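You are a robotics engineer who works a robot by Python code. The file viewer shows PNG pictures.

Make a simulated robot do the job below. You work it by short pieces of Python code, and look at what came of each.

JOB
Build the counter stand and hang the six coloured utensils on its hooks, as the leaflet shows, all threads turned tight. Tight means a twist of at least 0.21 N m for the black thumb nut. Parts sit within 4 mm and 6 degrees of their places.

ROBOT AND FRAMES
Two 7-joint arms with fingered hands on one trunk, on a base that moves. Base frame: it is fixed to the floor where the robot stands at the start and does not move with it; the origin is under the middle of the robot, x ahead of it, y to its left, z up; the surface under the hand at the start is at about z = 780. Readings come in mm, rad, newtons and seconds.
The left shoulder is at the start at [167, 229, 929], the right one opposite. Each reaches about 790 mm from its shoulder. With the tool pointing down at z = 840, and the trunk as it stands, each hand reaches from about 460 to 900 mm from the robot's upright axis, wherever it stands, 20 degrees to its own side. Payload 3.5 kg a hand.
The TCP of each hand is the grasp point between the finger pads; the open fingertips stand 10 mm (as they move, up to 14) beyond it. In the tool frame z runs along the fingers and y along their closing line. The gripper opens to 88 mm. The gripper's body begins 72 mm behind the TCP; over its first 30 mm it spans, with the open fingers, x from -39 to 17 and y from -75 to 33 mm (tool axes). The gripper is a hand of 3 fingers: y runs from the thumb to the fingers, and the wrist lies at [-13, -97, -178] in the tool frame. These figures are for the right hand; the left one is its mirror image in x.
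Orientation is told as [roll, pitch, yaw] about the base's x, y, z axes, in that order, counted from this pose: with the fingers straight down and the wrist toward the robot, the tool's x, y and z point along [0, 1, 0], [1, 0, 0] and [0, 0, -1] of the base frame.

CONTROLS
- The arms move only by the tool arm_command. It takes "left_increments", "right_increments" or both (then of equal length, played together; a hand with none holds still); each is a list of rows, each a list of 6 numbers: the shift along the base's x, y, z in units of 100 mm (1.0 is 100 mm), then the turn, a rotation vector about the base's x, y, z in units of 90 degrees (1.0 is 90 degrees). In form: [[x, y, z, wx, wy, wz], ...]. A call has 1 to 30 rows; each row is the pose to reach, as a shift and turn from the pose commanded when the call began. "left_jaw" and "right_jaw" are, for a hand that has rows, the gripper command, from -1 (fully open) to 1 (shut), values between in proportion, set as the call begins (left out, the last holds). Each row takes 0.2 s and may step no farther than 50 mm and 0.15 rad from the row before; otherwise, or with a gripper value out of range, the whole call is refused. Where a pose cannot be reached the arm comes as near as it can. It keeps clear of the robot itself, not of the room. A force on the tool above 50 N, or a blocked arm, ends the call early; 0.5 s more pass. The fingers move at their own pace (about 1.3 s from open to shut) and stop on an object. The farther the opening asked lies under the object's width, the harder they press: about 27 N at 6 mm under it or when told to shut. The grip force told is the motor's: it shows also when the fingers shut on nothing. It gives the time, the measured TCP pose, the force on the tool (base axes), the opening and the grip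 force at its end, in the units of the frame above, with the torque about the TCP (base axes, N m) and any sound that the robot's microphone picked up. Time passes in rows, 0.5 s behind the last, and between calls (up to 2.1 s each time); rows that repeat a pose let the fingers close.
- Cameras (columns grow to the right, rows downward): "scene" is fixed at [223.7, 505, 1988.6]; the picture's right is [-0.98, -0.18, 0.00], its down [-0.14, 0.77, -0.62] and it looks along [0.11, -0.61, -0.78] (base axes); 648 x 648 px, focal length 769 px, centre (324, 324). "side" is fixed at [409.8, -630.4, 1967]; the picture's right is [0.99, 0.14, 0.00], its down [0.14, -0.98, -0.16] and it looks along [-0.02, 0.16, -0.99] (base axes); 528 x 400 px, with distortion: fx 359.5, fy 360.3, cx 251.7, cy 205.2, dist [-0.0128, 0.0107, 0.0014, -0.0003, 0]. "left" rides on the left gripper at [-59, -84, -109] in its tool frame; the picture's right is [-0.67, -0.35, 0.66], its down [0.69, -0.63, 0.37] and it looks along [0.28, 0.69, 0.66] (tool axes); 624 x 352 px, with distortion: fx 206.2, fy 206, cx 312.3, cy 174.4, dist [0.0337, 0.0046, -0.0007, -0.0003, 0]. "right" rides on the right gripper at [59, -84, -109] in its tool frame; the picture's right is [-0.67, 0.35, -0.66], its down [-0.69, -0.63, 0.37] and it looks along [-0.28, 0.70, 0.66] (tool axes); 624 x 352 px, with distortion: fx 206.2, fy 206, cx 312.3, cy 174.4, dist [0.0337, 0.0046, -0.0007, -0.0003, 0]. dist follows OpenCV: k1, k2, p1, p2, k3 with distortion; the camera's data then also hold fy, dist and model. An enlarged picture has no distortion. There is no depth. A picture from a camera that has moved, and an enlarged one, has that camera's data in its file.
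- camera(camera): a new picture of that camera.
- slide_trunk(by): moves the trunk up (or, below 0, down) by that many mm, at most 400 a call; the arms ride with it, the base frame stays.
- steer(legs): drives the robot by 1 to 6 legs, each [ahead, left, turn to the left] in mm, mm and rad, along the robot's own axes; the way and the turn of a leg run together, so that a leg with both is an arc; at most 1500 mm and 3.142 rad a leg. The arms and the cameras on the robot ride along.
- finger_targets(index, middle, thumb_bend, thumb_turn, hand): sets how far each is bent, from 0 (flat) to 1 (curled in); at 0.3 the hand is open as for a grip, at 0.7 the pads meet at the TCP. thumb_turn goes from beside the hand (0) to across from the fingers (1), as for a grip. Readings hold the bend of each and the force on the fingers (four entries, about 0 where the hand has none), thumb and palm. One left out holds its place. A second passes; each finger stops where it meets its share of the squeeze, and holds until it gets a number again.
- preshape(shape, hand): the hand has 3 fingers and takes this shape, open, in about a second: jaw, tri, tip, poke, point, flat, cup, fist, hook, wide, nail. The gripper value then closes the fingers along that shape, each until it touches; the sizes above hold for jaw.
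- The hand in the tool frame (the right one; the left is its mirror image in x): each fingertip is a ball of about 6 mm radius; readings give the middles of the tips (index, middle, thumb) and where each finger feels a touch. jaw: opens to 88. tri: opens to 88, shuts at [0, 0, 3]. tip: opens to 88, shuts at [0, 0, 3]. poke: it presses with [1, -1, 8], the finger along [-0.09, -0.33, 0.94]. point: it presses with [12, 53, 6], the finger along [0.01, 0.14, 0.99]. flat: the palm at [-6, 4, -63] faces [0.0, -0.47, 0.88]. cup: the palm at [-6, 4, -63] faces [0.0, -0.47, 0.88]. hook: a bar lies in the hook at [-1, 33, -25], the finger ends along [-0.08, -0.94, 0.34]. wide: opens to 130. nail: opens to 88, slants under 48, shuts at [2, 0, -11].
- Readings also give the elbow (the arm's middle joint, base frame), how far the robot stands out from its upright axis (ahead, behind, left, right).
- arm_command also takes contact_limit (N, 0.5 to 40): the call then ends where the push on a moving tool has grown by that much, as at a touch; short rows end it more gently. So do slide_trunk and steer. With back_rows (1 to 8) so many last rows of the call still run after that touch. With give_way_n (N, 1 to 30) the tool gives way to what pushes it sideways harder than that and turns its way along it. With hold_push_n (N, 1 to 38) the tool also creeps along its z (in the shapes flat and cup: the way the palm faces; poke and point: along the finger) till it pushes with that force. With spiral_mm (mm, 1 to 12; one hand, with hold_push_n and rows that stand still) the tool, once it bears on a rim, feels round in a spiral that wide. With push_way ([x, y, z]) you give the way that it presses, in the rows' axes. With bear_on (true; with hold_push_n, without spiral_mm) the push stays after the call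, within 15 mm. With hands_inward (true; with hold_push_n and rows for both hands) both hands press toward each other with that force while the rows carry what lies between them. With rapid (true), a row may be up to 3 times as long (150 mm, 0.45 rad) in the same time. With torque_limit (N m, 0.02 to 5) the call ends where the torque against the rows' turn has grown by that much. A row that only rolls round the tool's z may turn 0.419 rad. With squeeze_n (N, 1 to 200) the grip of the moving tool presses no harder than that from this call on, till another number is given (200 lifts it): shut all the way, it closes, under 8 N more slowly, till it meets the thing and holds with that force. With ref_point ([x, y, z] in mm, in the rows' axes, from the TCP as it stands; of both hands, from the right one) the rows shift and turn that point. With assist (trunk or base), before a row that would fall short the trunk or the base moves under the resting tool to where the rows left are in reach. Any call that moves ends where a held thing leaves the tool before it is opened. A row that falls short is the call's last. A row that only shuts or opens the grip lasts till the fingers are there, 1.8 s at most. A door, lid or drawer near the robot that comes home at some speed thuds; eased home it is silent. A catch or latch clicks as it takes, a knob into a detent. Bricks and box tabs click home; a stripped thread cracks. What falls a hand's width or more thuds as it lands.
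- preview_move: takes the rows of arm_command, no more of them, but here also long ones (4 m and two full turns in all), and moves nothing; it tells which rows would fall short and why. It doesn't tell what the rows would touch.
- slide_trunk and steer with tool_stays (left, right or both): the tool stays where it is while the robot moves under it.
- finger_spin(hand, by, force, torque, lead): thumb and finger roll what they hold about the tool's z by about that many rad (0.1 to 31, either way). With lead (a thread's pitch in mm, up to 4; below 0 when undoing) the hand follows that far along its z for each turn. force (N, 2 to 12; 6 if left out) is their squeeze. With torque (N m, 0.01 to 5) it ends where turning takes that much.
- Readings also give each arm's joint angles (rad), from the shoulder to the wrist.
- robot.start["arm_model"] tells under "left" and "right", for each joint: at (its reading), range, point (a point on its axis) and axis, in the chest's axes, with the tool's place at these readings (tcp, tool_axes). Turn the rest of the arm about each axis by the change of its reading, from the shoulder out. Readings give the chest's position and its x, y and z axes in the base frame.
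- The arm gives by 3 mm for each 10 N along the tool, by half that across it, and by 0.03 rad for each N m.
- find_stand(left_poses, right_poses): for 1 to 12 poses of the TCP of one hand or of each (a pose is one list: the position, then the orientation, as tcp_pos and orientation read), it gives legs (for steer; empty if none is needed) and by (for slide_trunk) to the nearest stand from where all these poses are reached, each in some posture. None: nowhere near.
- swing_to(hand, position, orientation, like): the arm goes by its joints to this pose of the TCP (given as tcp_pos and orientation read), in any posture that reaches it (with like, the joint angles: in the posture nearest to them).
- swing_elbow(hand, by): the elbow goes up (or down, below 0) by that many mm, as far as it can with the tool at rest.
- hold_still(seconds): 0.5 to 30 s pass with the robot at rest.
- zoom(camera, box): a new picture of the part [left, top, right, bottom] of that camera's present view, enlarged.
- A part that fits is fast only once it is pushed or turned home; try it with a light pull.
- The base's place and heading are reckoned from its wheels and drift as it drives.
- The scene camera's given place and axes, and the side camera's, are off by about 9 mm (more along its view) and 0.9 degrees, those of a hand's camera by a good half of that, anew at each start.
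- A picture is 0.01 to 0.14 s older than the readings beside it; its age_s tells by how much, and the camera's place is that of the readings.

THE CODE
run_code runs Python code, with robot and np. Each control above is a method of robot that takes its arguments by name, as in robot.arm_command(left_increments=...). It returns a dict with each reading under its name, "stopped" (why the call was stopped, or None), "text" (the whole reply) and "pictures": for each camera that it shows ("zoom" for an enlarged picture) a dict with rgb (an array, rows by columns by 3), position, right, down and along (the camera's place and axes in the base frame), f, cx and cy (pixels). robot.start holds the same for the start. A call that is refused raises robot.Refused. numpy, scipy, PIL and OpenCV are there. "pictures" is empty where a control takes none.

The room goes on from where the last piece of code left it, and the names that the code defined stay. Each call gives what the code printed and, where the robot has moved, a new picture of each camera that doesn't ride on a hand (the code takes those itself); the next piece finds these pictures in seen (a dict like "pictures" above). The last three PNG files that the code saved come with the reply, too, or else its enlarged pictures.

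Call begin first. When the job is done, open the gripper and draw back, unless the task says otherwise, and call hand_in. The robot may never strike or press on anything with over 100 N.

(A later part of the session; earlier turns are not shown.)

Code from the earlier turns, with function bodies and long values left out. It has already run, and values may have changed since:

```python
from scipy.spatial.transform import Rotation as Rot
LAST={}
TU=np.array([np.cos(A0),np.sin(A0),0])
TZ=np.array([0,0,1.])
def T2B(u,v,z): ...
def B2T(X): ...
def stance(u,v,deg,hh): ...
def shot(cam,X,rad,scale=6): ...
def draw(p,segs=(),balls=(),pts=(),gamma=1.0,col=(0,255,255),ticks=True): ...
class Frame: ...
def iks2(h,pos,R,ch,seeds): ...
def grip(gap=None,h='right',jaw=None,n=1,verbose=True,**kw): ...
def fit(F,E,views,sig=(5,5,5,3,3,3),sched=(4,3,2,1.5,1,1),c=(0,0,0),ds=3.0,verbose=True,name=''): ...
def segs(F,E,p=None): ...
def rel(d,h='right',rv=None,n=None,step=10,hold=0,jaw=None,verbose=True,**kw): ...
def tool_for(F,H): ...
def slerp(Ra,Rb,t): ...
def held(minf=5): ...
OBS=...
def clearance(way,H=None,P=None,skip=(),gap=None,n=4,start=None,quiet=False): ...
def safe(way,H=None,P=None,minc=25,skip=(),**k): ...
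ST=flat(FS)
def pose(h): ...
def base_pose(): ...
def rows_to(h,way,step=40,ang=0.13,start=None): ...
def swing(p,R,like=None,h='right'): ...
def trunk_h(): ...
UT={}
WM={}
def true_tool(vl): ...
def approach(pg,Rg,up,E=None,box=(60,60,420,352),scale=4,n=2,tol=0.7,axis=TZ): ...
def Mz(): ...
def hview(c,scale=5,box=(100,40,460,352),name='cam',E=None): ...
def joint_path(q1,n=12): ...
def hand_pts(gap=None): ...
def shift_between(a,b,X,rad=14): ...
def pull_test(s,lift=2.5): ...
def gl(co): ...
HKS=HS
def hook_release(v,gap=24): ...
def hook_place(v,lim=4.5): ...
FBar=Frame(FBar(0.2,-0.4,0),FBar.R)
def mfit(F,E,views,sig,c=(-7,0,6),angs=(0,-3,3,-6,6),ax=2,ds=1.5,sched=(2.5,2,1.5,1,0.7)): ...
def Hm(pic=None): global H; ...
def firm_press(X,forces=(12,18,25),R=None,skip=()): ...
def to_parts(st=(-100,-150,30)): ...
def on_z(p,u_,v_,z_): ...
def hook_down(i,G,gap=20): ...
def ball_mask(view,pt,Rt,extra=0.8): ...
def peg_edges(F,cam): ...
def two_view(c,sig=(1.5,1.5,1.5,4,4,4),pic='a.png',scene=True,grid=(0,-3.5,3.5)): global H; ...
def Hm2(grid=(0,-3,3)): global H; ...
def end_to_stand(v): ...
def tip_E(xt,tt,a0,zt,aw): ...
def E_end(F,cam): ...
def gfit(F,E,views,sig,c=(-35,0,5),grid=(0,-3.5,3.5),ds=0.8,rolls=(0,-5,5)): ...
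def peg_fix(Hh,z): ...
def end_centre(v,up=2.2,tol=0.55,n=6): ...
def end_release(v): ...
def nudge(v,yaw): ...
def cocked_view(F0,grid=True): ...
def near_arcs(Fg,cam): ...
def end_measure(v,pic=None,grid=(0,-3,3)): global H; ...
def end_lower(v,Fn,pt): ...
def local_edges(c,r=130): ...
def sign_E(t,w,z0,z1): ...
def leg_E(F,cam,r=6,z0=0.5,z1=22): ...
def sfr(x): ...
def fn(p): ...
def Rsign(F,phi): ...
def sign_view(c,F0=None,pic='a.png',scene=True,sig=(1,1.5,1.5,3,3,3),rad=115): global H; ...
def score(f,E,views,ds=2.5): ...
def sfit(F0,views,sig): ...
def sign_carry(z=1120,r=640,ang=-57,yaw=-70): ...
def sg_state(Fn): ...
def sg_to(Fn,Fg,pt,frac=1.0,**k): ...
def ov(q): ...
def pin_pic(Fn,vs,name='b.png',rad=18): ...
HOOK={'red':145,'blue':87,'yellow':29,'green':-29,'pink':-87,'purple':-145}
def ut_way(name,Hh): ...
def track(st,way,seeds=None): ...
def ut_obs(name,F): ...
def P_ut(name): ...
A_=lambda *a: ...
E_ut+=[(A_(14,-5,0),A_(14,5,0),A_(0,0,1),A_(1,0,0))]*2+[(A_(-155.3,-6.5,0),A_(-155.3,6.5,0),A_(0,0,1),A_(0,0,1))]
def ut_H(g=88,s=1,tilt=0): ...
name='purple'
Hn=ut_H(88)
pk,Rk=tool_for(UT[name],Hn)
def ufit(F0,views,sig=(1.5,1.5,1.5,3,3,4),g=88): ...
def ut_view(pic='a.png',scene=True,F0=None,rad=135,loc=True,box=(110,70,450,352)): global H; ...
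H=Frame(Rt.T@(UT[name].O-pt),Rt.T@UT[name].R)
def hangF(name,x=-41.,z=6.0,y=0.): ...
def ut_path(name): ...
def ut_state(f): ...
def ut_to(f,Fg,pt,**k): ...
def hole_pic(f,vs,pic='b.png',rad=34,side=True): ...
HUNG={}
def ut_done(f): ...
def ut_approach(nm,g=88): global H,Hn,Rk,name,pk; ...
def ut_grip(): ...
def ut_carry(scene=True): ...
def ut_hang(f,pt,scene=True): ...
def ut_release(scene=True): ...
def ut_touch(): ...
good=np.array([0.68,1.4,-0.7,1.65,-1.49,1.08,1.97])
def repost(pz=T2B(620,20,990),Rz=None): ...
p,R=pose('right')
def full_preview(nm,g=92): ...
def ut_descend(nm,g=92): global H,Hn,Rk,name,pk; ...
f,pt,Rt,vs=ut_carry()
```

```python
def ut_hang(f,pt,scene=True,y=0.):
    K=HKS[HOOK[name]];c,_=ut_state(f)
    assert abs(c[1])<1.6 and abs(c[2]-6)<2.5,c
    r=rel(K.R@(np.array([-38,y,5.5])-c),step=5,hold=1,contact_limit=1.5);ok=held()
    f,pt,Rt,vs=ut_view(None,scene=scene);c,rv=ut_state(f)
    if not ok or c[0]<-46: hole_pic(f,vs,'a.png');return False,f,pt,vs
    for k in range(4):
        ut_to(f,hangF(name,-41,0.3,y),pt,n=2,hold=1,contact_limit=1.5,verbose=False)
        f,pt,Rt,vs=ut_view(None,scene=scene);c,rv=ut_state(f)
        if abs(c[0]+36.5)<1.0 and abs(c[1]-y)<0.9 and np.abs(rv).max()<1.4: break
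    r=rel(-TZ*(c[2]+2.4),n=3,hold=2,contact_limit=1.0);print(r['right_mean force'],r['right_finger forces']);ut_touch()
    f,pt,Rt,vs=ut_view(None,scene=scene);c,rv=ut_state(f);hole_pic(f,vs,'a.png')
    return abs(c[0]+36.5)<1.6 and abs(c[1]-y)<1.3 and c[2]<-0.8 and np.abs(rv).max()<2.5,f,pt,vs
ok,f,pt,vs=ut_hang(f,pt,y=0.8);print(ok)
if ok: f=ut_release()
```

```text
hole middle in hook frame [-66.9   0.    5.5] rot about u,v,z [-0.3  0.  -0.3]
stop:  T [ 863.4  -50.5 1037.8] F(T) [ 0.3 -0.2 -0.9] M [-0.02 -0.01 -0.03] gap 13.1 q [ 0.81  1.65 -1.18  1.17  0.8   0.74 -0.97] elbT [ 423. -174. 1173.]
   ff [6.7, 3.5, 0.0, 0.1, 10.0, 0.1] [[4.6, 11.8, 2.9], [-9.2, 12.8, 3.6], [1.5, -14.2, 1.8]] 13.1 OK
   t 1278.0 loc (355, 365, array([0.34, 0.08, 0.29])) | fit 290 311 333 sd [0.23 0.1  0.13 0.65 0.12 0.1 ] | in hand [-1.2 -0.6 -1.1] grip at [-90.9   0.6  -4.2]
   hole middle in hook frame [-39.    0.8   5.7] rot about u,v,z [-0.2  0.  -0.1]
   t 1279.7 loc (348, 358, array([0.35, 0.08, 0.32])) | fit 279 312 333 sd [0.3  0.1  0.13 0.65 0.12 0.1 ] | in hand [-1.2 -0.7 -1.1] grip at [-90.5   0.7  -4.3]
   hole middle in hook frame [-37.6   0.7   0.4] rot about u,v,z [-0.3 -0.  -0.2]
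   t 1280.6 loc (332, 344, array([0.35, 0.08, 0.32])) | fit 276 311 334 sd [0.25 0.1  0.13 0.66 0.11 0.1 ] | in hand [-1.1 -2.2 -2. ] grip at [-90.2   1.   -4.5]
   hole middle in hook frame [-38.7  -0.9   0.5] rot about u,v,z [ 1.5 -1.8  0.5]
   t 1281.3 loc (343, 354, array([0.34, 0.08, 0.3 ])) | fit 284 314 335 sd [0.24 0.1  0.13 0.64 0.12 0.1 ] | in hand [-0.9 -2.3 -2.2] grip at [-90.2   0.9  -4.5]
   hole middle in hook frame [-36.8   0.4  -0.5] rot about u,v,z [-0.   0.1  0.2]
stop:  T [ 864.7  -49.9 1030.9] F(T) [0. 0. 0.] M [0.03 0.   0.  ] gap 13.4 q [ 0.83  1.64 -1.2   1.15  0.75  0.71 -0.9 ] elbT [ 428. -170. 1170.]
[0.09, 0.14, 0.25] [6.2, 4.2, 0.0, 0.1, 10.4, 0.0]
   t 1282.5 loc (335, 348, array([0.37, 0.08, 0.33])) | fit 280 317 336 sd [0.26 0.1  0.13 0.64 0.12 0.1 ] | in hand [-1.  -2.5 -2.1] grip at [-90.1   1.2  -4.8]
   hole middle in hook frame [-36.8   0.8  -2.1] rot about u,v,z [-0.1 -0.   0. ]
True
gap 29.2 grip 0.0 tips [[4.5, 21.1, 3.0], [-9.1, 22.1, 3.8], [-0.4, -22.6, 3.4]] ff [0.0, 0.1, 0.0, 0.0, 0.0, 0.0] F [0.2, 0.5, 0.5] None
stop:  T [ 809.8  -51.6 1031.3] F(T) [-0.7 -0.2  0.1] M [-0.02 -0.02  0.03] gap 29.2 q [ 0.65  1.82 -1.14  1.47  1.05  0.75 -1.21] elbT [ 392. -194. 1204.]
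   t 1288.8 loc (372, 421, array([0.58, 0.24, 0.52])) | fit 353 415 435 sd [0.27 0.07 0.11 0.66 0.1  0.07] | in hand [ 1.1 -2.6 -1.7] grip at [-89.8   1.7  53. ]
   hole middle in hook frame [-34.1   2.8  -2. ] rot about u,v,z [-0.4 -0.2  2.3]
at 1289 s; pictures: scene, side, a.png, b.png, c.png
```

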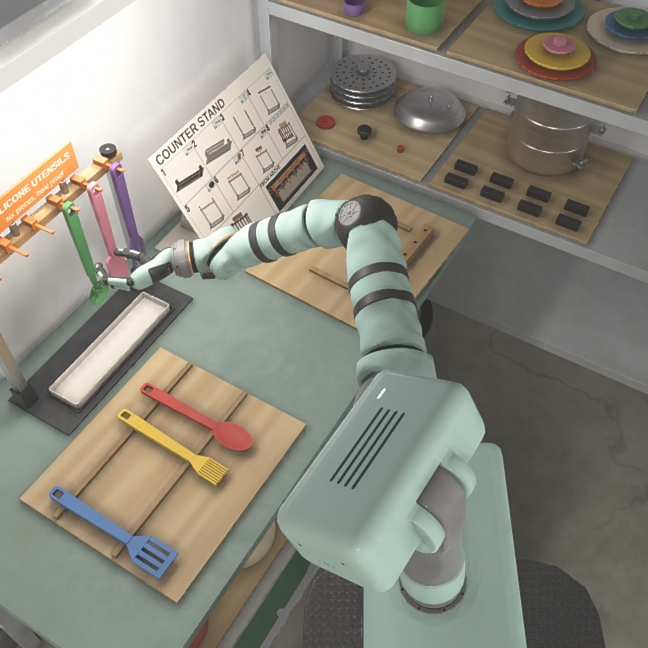

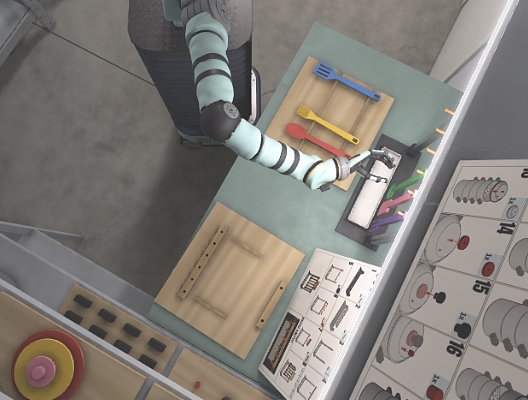

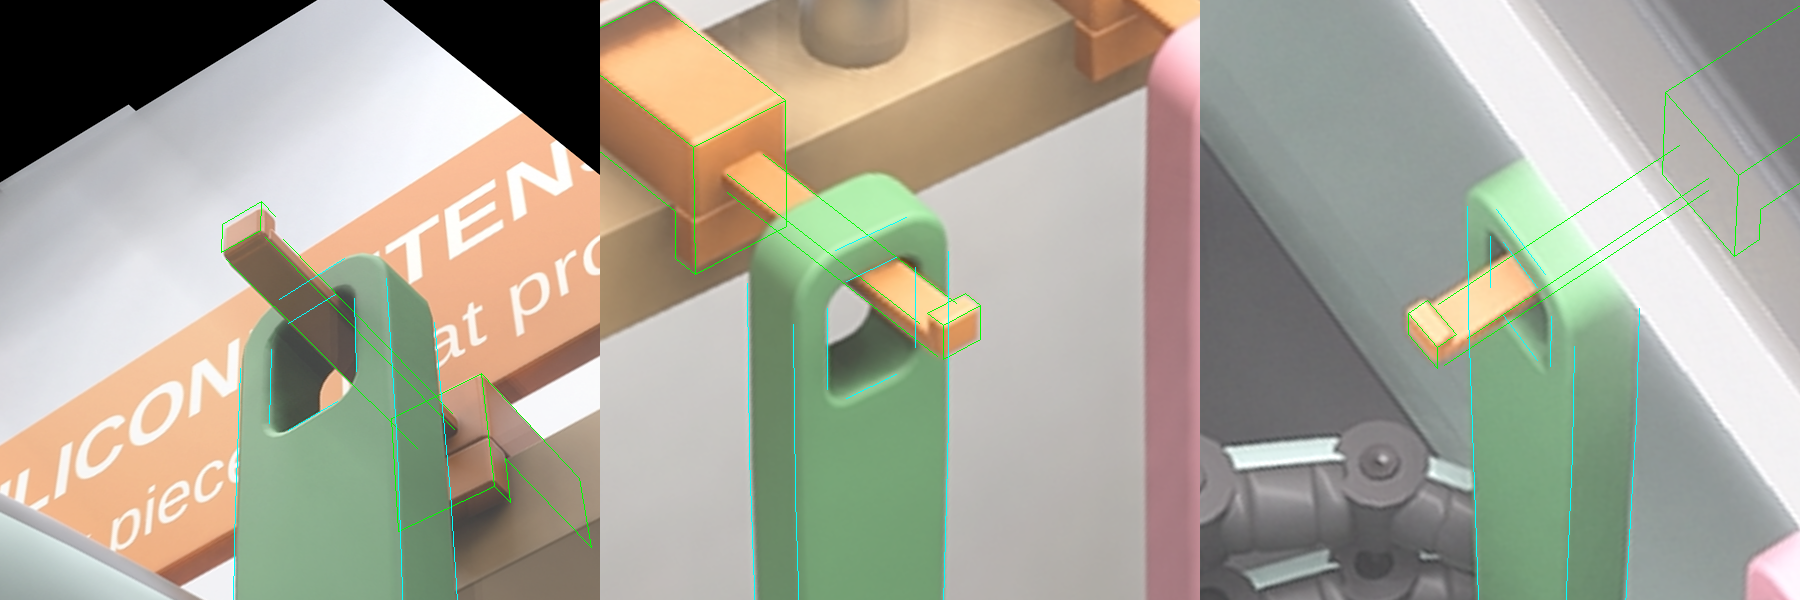

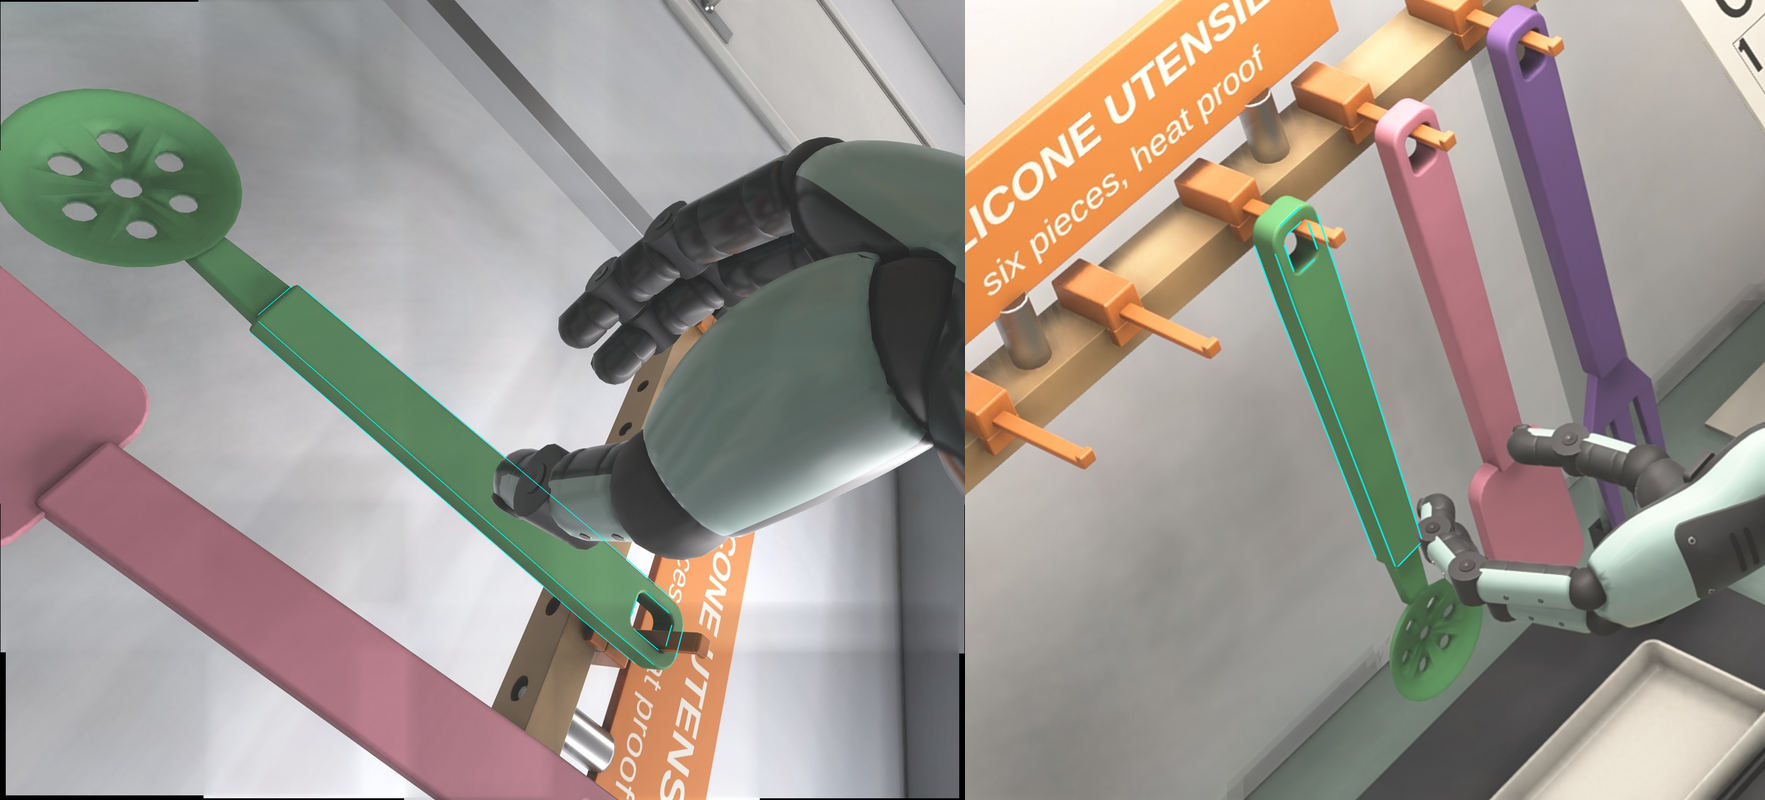

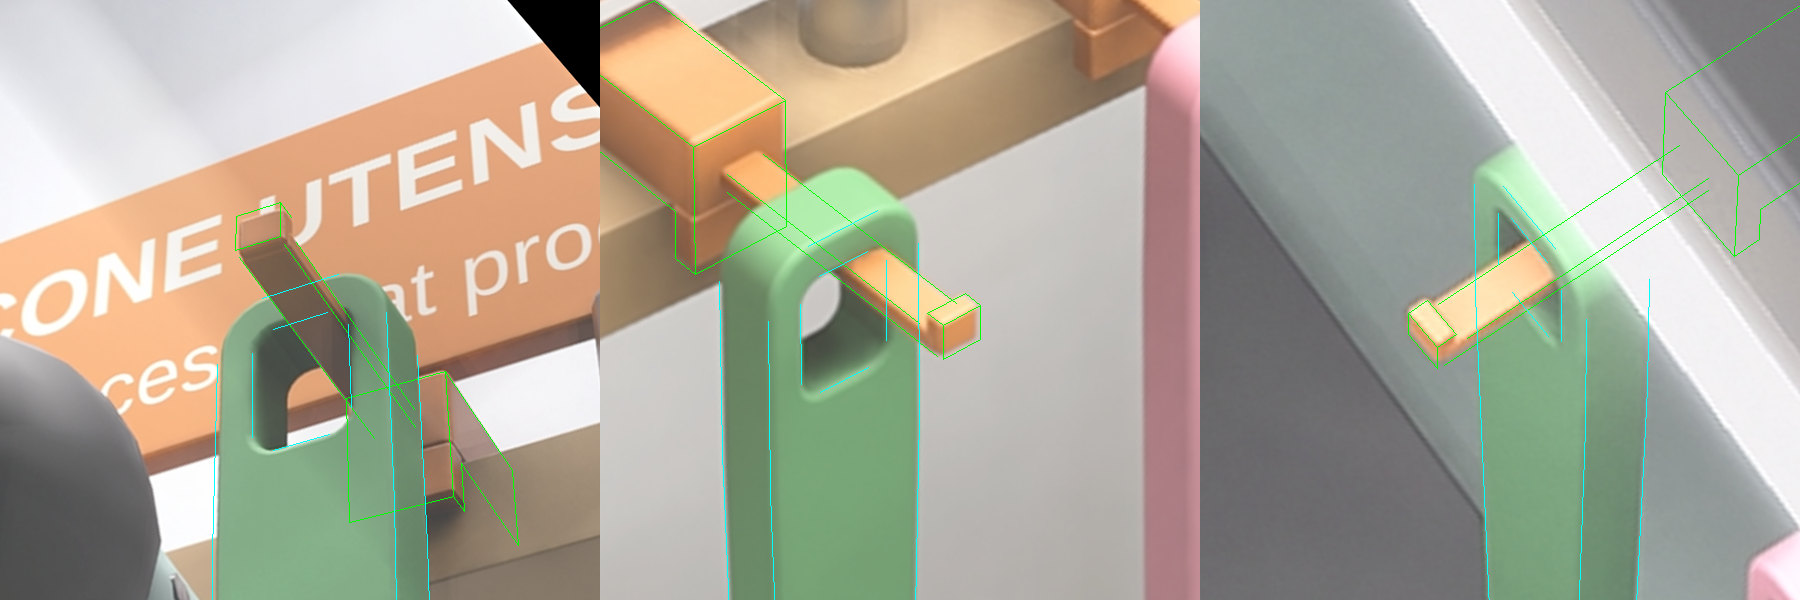

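```python
def ut_regrip(scene=True):
    global H
    F=HUNG[name];WM.pop(name,None);OBS.pop('h_'+name,None);OBS.pop('hd_'+name,None)
    Hh=ut_H(90);Hh=Frame(Hh.O+np.array([0,-1.2,0]),Hh.R)
    for x in(25,0):
        f,pt,Rt,vs=ut_view(None,F0=F,scene=scene);F=f;pg,Rg=tool_for(F,Hh);print(clearance([(pg,Rg)],n=3))
        rel(pg-Rg[:,2]*x-pt,rv=Rot.from_matrix(Rg@Rt.T).as_rotvec(degrees=True),step=7,hold=1,contact_limit=2)
    f,pt,Rt,vs=ut_view(None,F0=F,scene=scene);c=H.inv(np.array([[0,0,3.]]))[0]
    if abs(c[2]+4.7)>1.2 or abs(c[1]-1.2)>1.2:
        rel(f.R@np.array([0,1.2-c[1],-4.7-c[2]]),n=1,hold=2,contact_limit=2);f,pt,Rt,vs=ut_view(None,F0=F,scene=scene)
    grip(jaw=1,n=8,squeeze_n=8);ok=held(4)
    f,pt,Rt,vs=ut_view('a.png',scene=scene);ut_state(f);return ok,f,pt
ok,f,pt=ut_regrip()
```

```text
t 1288.8 loc (385, 432, array([0.57, 0.24, 0.5 ])) | fit 356 411 434 sd [0.25 0.07 0.11 0.64 0.1  0.07] | in hand [ 1.5 -2.6 -1.7] grip at [-89.8   2.   53. ]
clearance [('h_pink', (18.7, 'hand7', np.float64(1.0))), ('hd_pink', (57.4, 'hand7', np.float64(1.0))), ('top', (64.7, 'hand1', np.float64(1.0)))]
18.7
stop:  T [ 843.7  -49.1 1031. ] F(T) [-0.5  0.2  0.5] M [0.   0.   0.02] gap 29.2 q [ 0.72  1.68 -1.14  1.26  0.87  0.8  -1.07] elbT [ 414. -181. 1172.]
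   t 1290.6 loc (347, 375, array([0.52, 0.13, 0.53])) | fit 300 348 358 sd [0.27 0.08 0.12 0.67 0.11 0.08] | in hand [-0.1 -0.1  0. ] grip at [-89.6   1.7  20. ]
clearance [('h_pink', (18.9, 'hand7', np.float64(1.0))), ('hd_pink', (57.5, 'hand7', np.float64(1.0))), ('top', (64.6, 'hand1', np.float64(1.0)))]
18.9
stop:  T [ 867.8  -49.2 1029.3] F(T) [ 0.2 -0.   0.2] M [-0.01  0.01 -0.01] gap 29.2 q [ 0.8   1.6  -1.16  1.1   0.73  0.8  -0.94] elbT [ 428. -169. 1159.]
   t 1291.9 loc (332, 342, array([0.35, 0.08, 0.32])) | fit 308 339 352 sd [0.25 0.09 0.11 0.61 0.1  0.09] | in hand [ 0.  -0.1 -0. ] grip at [-90.9   0.6  -3.8]
gap 15.4 grip 8.5 tips [[6.8, 12.8, 2.6], [-9.2, 12.3, 3.0], [0.3, -14.1, 2.2]] ff [3.7, 3.4, 0.0, 0.0, 7.0, 0.1] F [0.0, -0.8, 0.8] None
   ff [3.7, 3.4, 0.0, 0.0, 7.0, 0.1] [[6.8, 12.8, 2.6], [-9.2, 12.3, 3.0], [0.3, -14.1, 2.2]] 15.4 OK
   t 1294.1 loc (324, 340, array([0.35, 0.08, 0.33])) | fit 282 318 331 sd [0.25 0.1  0.14 0.69 0.12 0.1 ] | in hand [-2.3 -0.2 -0.5] grip at [-90.6   1.1  -3.2]
   hole middle in hook frame [-34.    1.9  -2.1] rot about u,v,z [ 0.1 -0.2  0. ]
at 1294 s; pictures: scene, side, a.png
```

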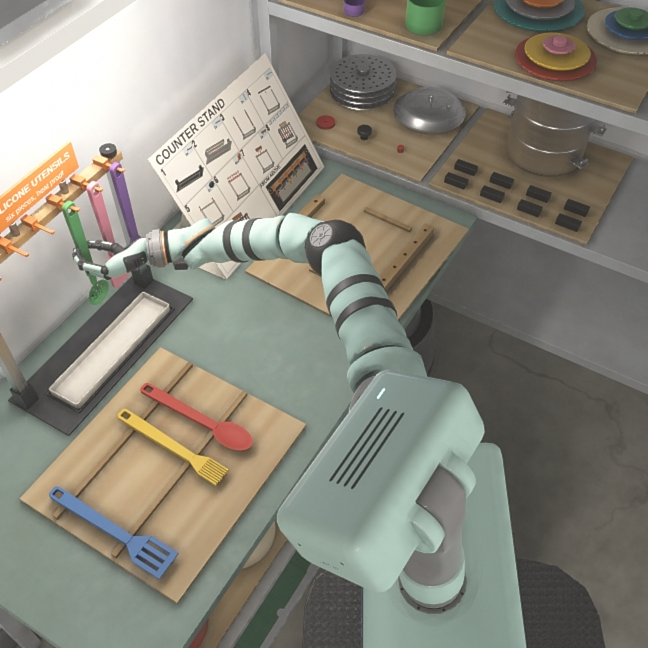

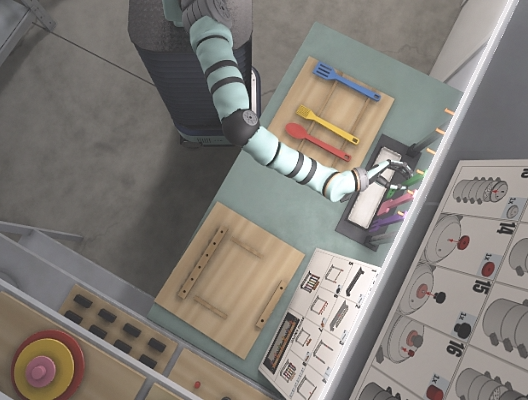

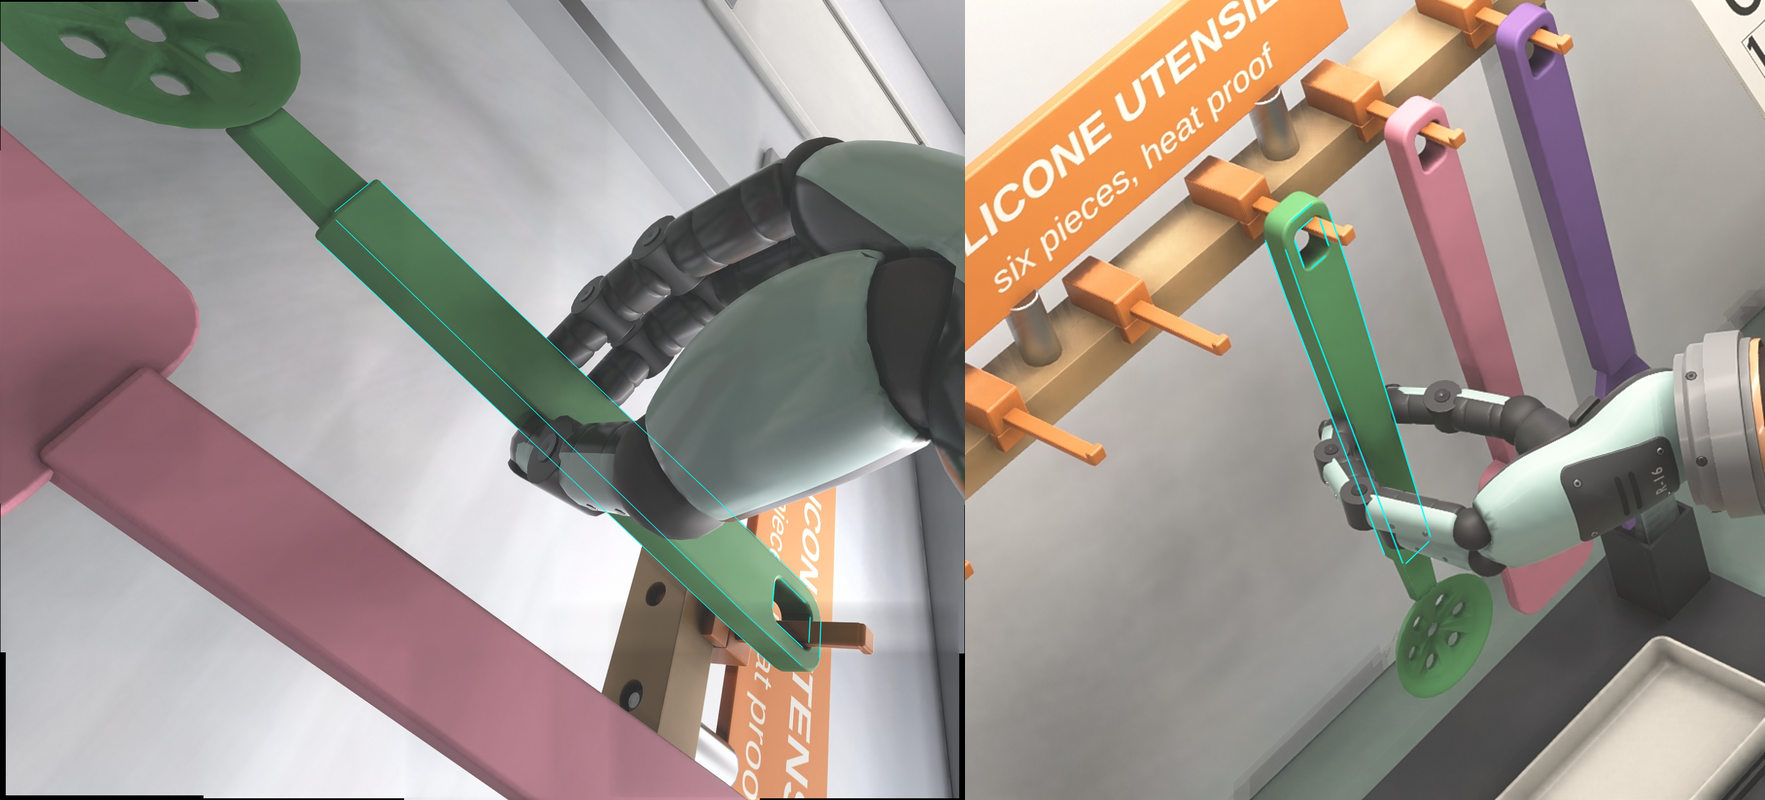

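```python
def ut_touch(fz=0.9):
    for k in range(5):
        if LAST['right_mean force'][2]>fz: break
        r=rel(-TZ*0.5,n=1,hold=3,verbose=False);print(r['right_mean force'])
def ut_settle(f,pt,scene=True,y=0.):
    for k in range(5):
        ut_to(f,hangF(name,-41,0.0,y),pt,n=2,hold=1,contact_limit=1.5,verbose=False)
        f,pt,Rt,vs=ut_view(None,scene=scene);c,rv=ut_state(f)
        if abs(c[0]+36.5)<0.9 and abs(c[1]-y)<0.8 and np.abs(rv).max()<1.4: break
    r=rel(-TZ*(c[2]+2.4),n=3,hold=3,contact_limit=1.0);print(r['right_mean force'],r['right_finger forces']);ut_touch()
    f,pt,Rt,vs=ut_view(None,scene=scene);c,rv=ut_state(f);hole_pic(f,vs,'a.png')
    return abs(c[0]+36.5)<1.5 and abs(c[1]-y)<1.3 and c[2]<-0.8 and np.abs(rv).max()<2.5,f,pt,vs
def ut_release(scene=True):
    if LAST['right_mean force'][2]>2.4: r=rel(TZ*0.5,n=1,hold=2,verbose=False);print(r['right_mean force'])
    grip(22,n=3,verbose=False);grip(32,n=3)
    r=rel(-FBar.u*55,step=10,hold=1,contact_limit=2)
    f,pt,Rt,vs=ut_view('b.png',F0=hangF(name,-41,-2),scene=scene);ut_state(f);hole_pic(f,vs,'c.png');ut_done(f)
    return f
rel(TZ*2.2,n=2,hold=1,contact_limit=2);held(4)
f,pt,Rt,vs=ut_view(None);ut_state(f)
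ok,f,pt,vs=ut_settle(f,pt,y=0.8);print(ok)
if ok: f=ut_release()
```

```text
stop:  T [ 867.6  -48.5 1031.5] F(T) [-0.1 -0.  -0.6] M [-0.04  0.01 -0.01] gap 15.5 q [ 0.8   1.6  -1.16  1.11  0.74  0.79 -0.94] elbT [ 429. -167. 1160.]
   ff [4.1, 3.1, 0.1, 0.1, 7.0, 0.1] [[6.8, 12.8, 2.6], [-9.2, 12.3, 3.0], [0.3, -14.1, 2.2]] 15.5 OK
   t 1294.9 loc (318, 338, array([0.37, 0.08, 0.34])) | fit 292 324 337 sd [0.24 0.1  0.12 0.63 0.11 0.1 ] | in hand [-2.6  0.4 -1.5] grip at [-90.6   1.2  -3.3]
   hole middle in hook frame [-32.9   0.2  -0.5] rot about u,v,z [ 1.2  0.4 -0.2]
   t 1296.0 loc (331, 341, array([0.35, 0.08, 0.31])) | fit 276 317 335 sd [0.25 0.1  0.13 0.66 0.11 0.11] | in hand [-1.4 -0.9 -0.8] grip at [-90.8   1.6  -3.2]
   hole middle in hook frame [-39.    1.    0.7] rot about u,v,z [-0.6 -1.5  1. ]
   t 1296.9 loc (336, 345, array([0.36, 0.08, 0.33])) | fit 287 322 332 sd [0.25 0.1  0.13 0.66 0.12 0.1 ] | in hand [0.1 0.9 0.2] grip at [-90.9   1.5  -3. ]
   hole middle in hook frame [-33.5   1.4  -0. ] rot about u,v,z [-1.4  1.8  1.6]
   t 1298.0 loc (300, 334, array([0.37, 0.09, 0.34])) | fit 277 310 332 sd [0.29 0.1  0.13 0.68 0.12 0.1 ] | in hand [-0.6  0.  -0.3] grip at [-91.    1.5  -2.7]
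   hole middle in hook frame [-37.6  -0.2  -0.3] rot about u,v,z [ 0.6 -1.  -0.8]
   t 1299.0 loc (302, 333, array([0.55, 0.09, 0.6 ])) | fit 272 314 332 sd [0.26 0.1  0.13 0.66 0.13 0.1 ] | in hand [-1.1 -0.1 -0.4] grip at [-90.8   1.9  -3.1]
   hole middle in hook frame [-36.6   0.1   0.8] rot about u,v,z [ 0.2 -0.2 -0.3]
stop: stopped in row 5 (right hand): the force on the tool changed by as muc T [ 864.7  -48.1 1028.7] F(T) [-0.2 -0.1  0.9] M [-0.02 -0.02  0.01] gap 14.8 q [ 0.76  1.61 -1.13  1.16  0.82  0.75 -1.  ] elbT [ 427. -174. 1159.]
[0.56, -0.34, 0.61] [3.5, 4.4, 0.0, 0.0, 7.8, 0.1]
[0.28, 0.13, 0.58]
[0.02, 0.22, 0.51]
[0.03, 0.17, 2.66]
   t 1303.1 loc (300, 336, array([0.38, 0.09, 0.34])) | fit 263 318 336 sd [0.26 0.11 0.14 0.65 0.12 0.1 ] | in hand [-2.4 -0.6 -0.5] grip at [-90.3   2.8  -4.2]
   hole middle in hook frame [-37.3  -0.3  -3.1] rot about u,v,z [ 0.3 -0.6 -1.7]
True
[0.23, 0.2, 1.95]
gap 31.2 grip 0.1 tips [[5.0, 21.9, 3.4], [-9.9, 21.9, 2.4], [0.1, -22.0, 2.8]] ff [0.1, 0.0, 0.0, 0.0, 0.0, 0.0] F [-0.1, 0.8, 0.4] None
stop:  T [ 808.8  -49.5 1028.4] F(T) [-0.3  0.4  0.5] M [-0.    0.01 -0.03] gap 31.2 q [ 0.57  1.79 -1.07  1.47  1.1   0.81 -1.3 ] elbT [ 389. -196. 1198.]
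   t 1309.1 loc (378, 427, array([0.4 , 0.19, 0.36])) | fit 341 418 434 sd [0.23 0.08 0.11 0.67 0.1  0.07] | in hand [-2.5 -0.4 -0.3] grip at [-91.2   0.8  50.1]
   hole middle in hook frame [-37.4  -0.2  -1.9] rot about u,v,z [ 0.1 -0.4 -1.7]
at 1309 s; pictures: scene, side, a.png, b.png, c.png
```

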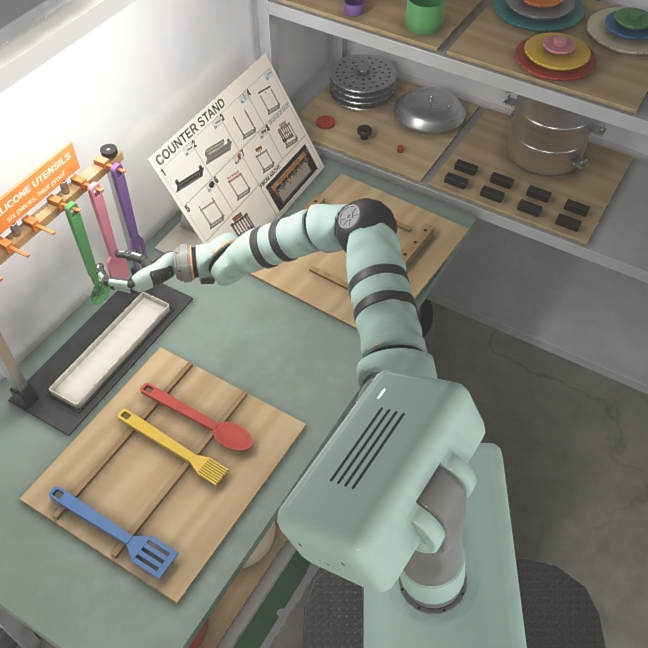

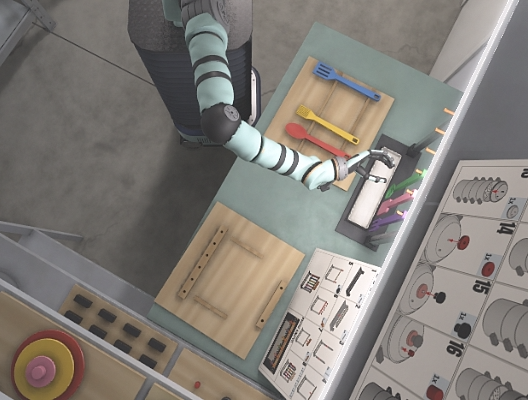

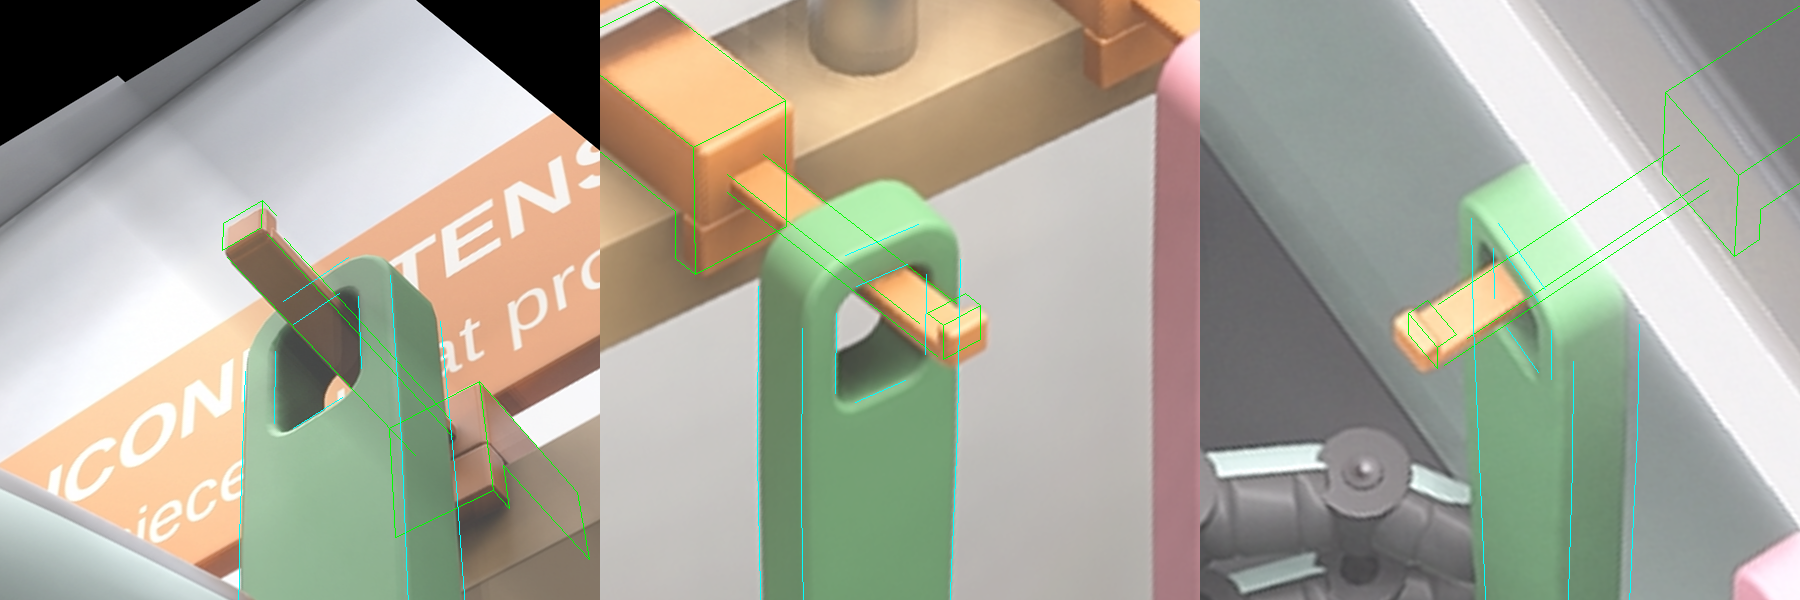

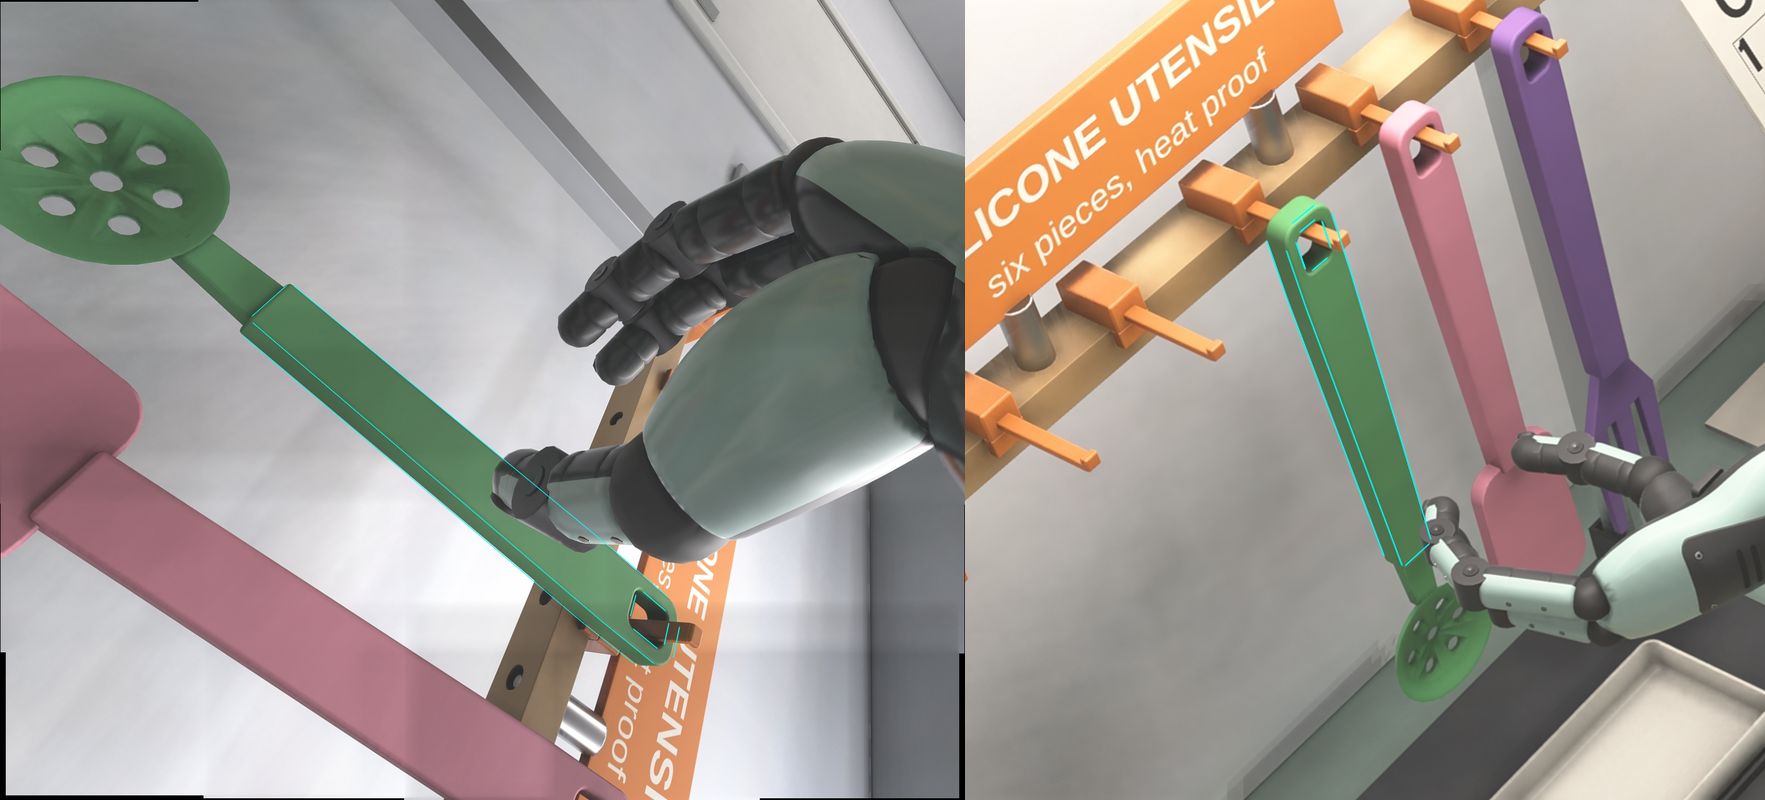

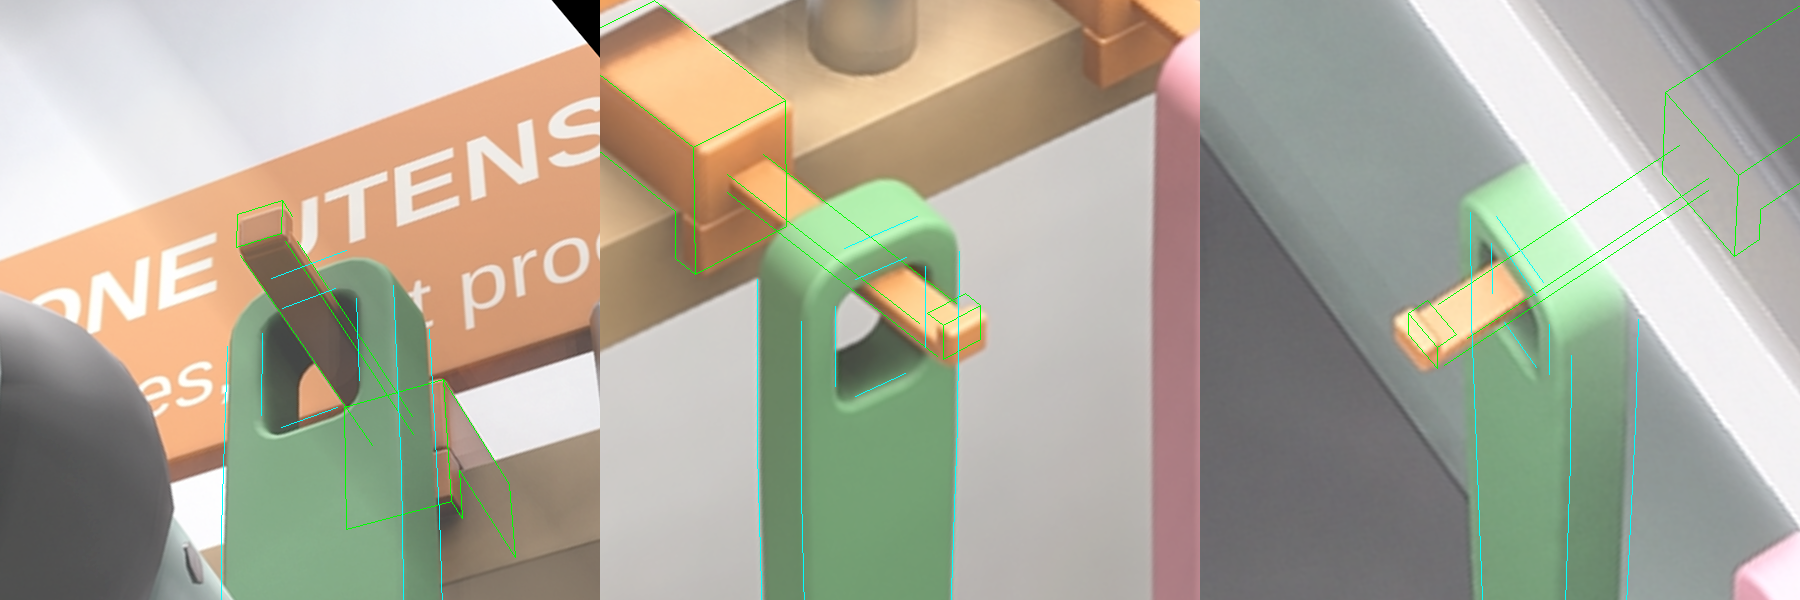

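```python
print('FBar in ST',ST.inv(FBar.O[None]).round(2),Rot.from_matrix(ST.R.T@FBar.R).as_rotvec(degrees=True).round(2))
I0=Frame(np.zeros(3),np.eye(3))
sv=shot('scene',FBar(-20,-40,0),175,5);sd=shot('side',FBar(-50,0,0),170,6)
Etop=WM['hooks']+WM['sign']
g=fit(I0,WM['hooks'],[sv],sig=(2,2,0.15,0.03,0.03,0.3),c=FBar.O,sched=(2.5,2,1.5,1,0.8),ds=2,name='hooks');print(FBar.R.T@g.x[:3])
g2=fit(I0,WM['sign'],[sv],sig=(2,2,0.15,0.03,0.03,0.3),c=FBar.O,sched=(2.5,2,1.5,1,0.8),ds=2,name='sign');print(FBar.R.T@g2.x[:3])
draw(sv,segs=segs(g,Etop,sv)).save('a.png')
```

```text
FBar in ST [[   0.    -0.7 1125.1]] [0. 0. 0.]
hooks fit x [-1.12  0.39 -0.02 -0.   -0.   -0.13] sd [0.15 0.18 0.15 0.03 0.03 0.07] inliers 566 / 690 [690]
[-1.19 -0.02 -0.02]
sign fit x [-1.63  0.12 -0.02 -0.   -0.    0.29] sd [0.16 0.3  0.15 0.03 0.03 0.11] inliers 272 / 278 [278]
[-1.57 -0.45 -0.02]
at 1309 s; pictures: a.png
```

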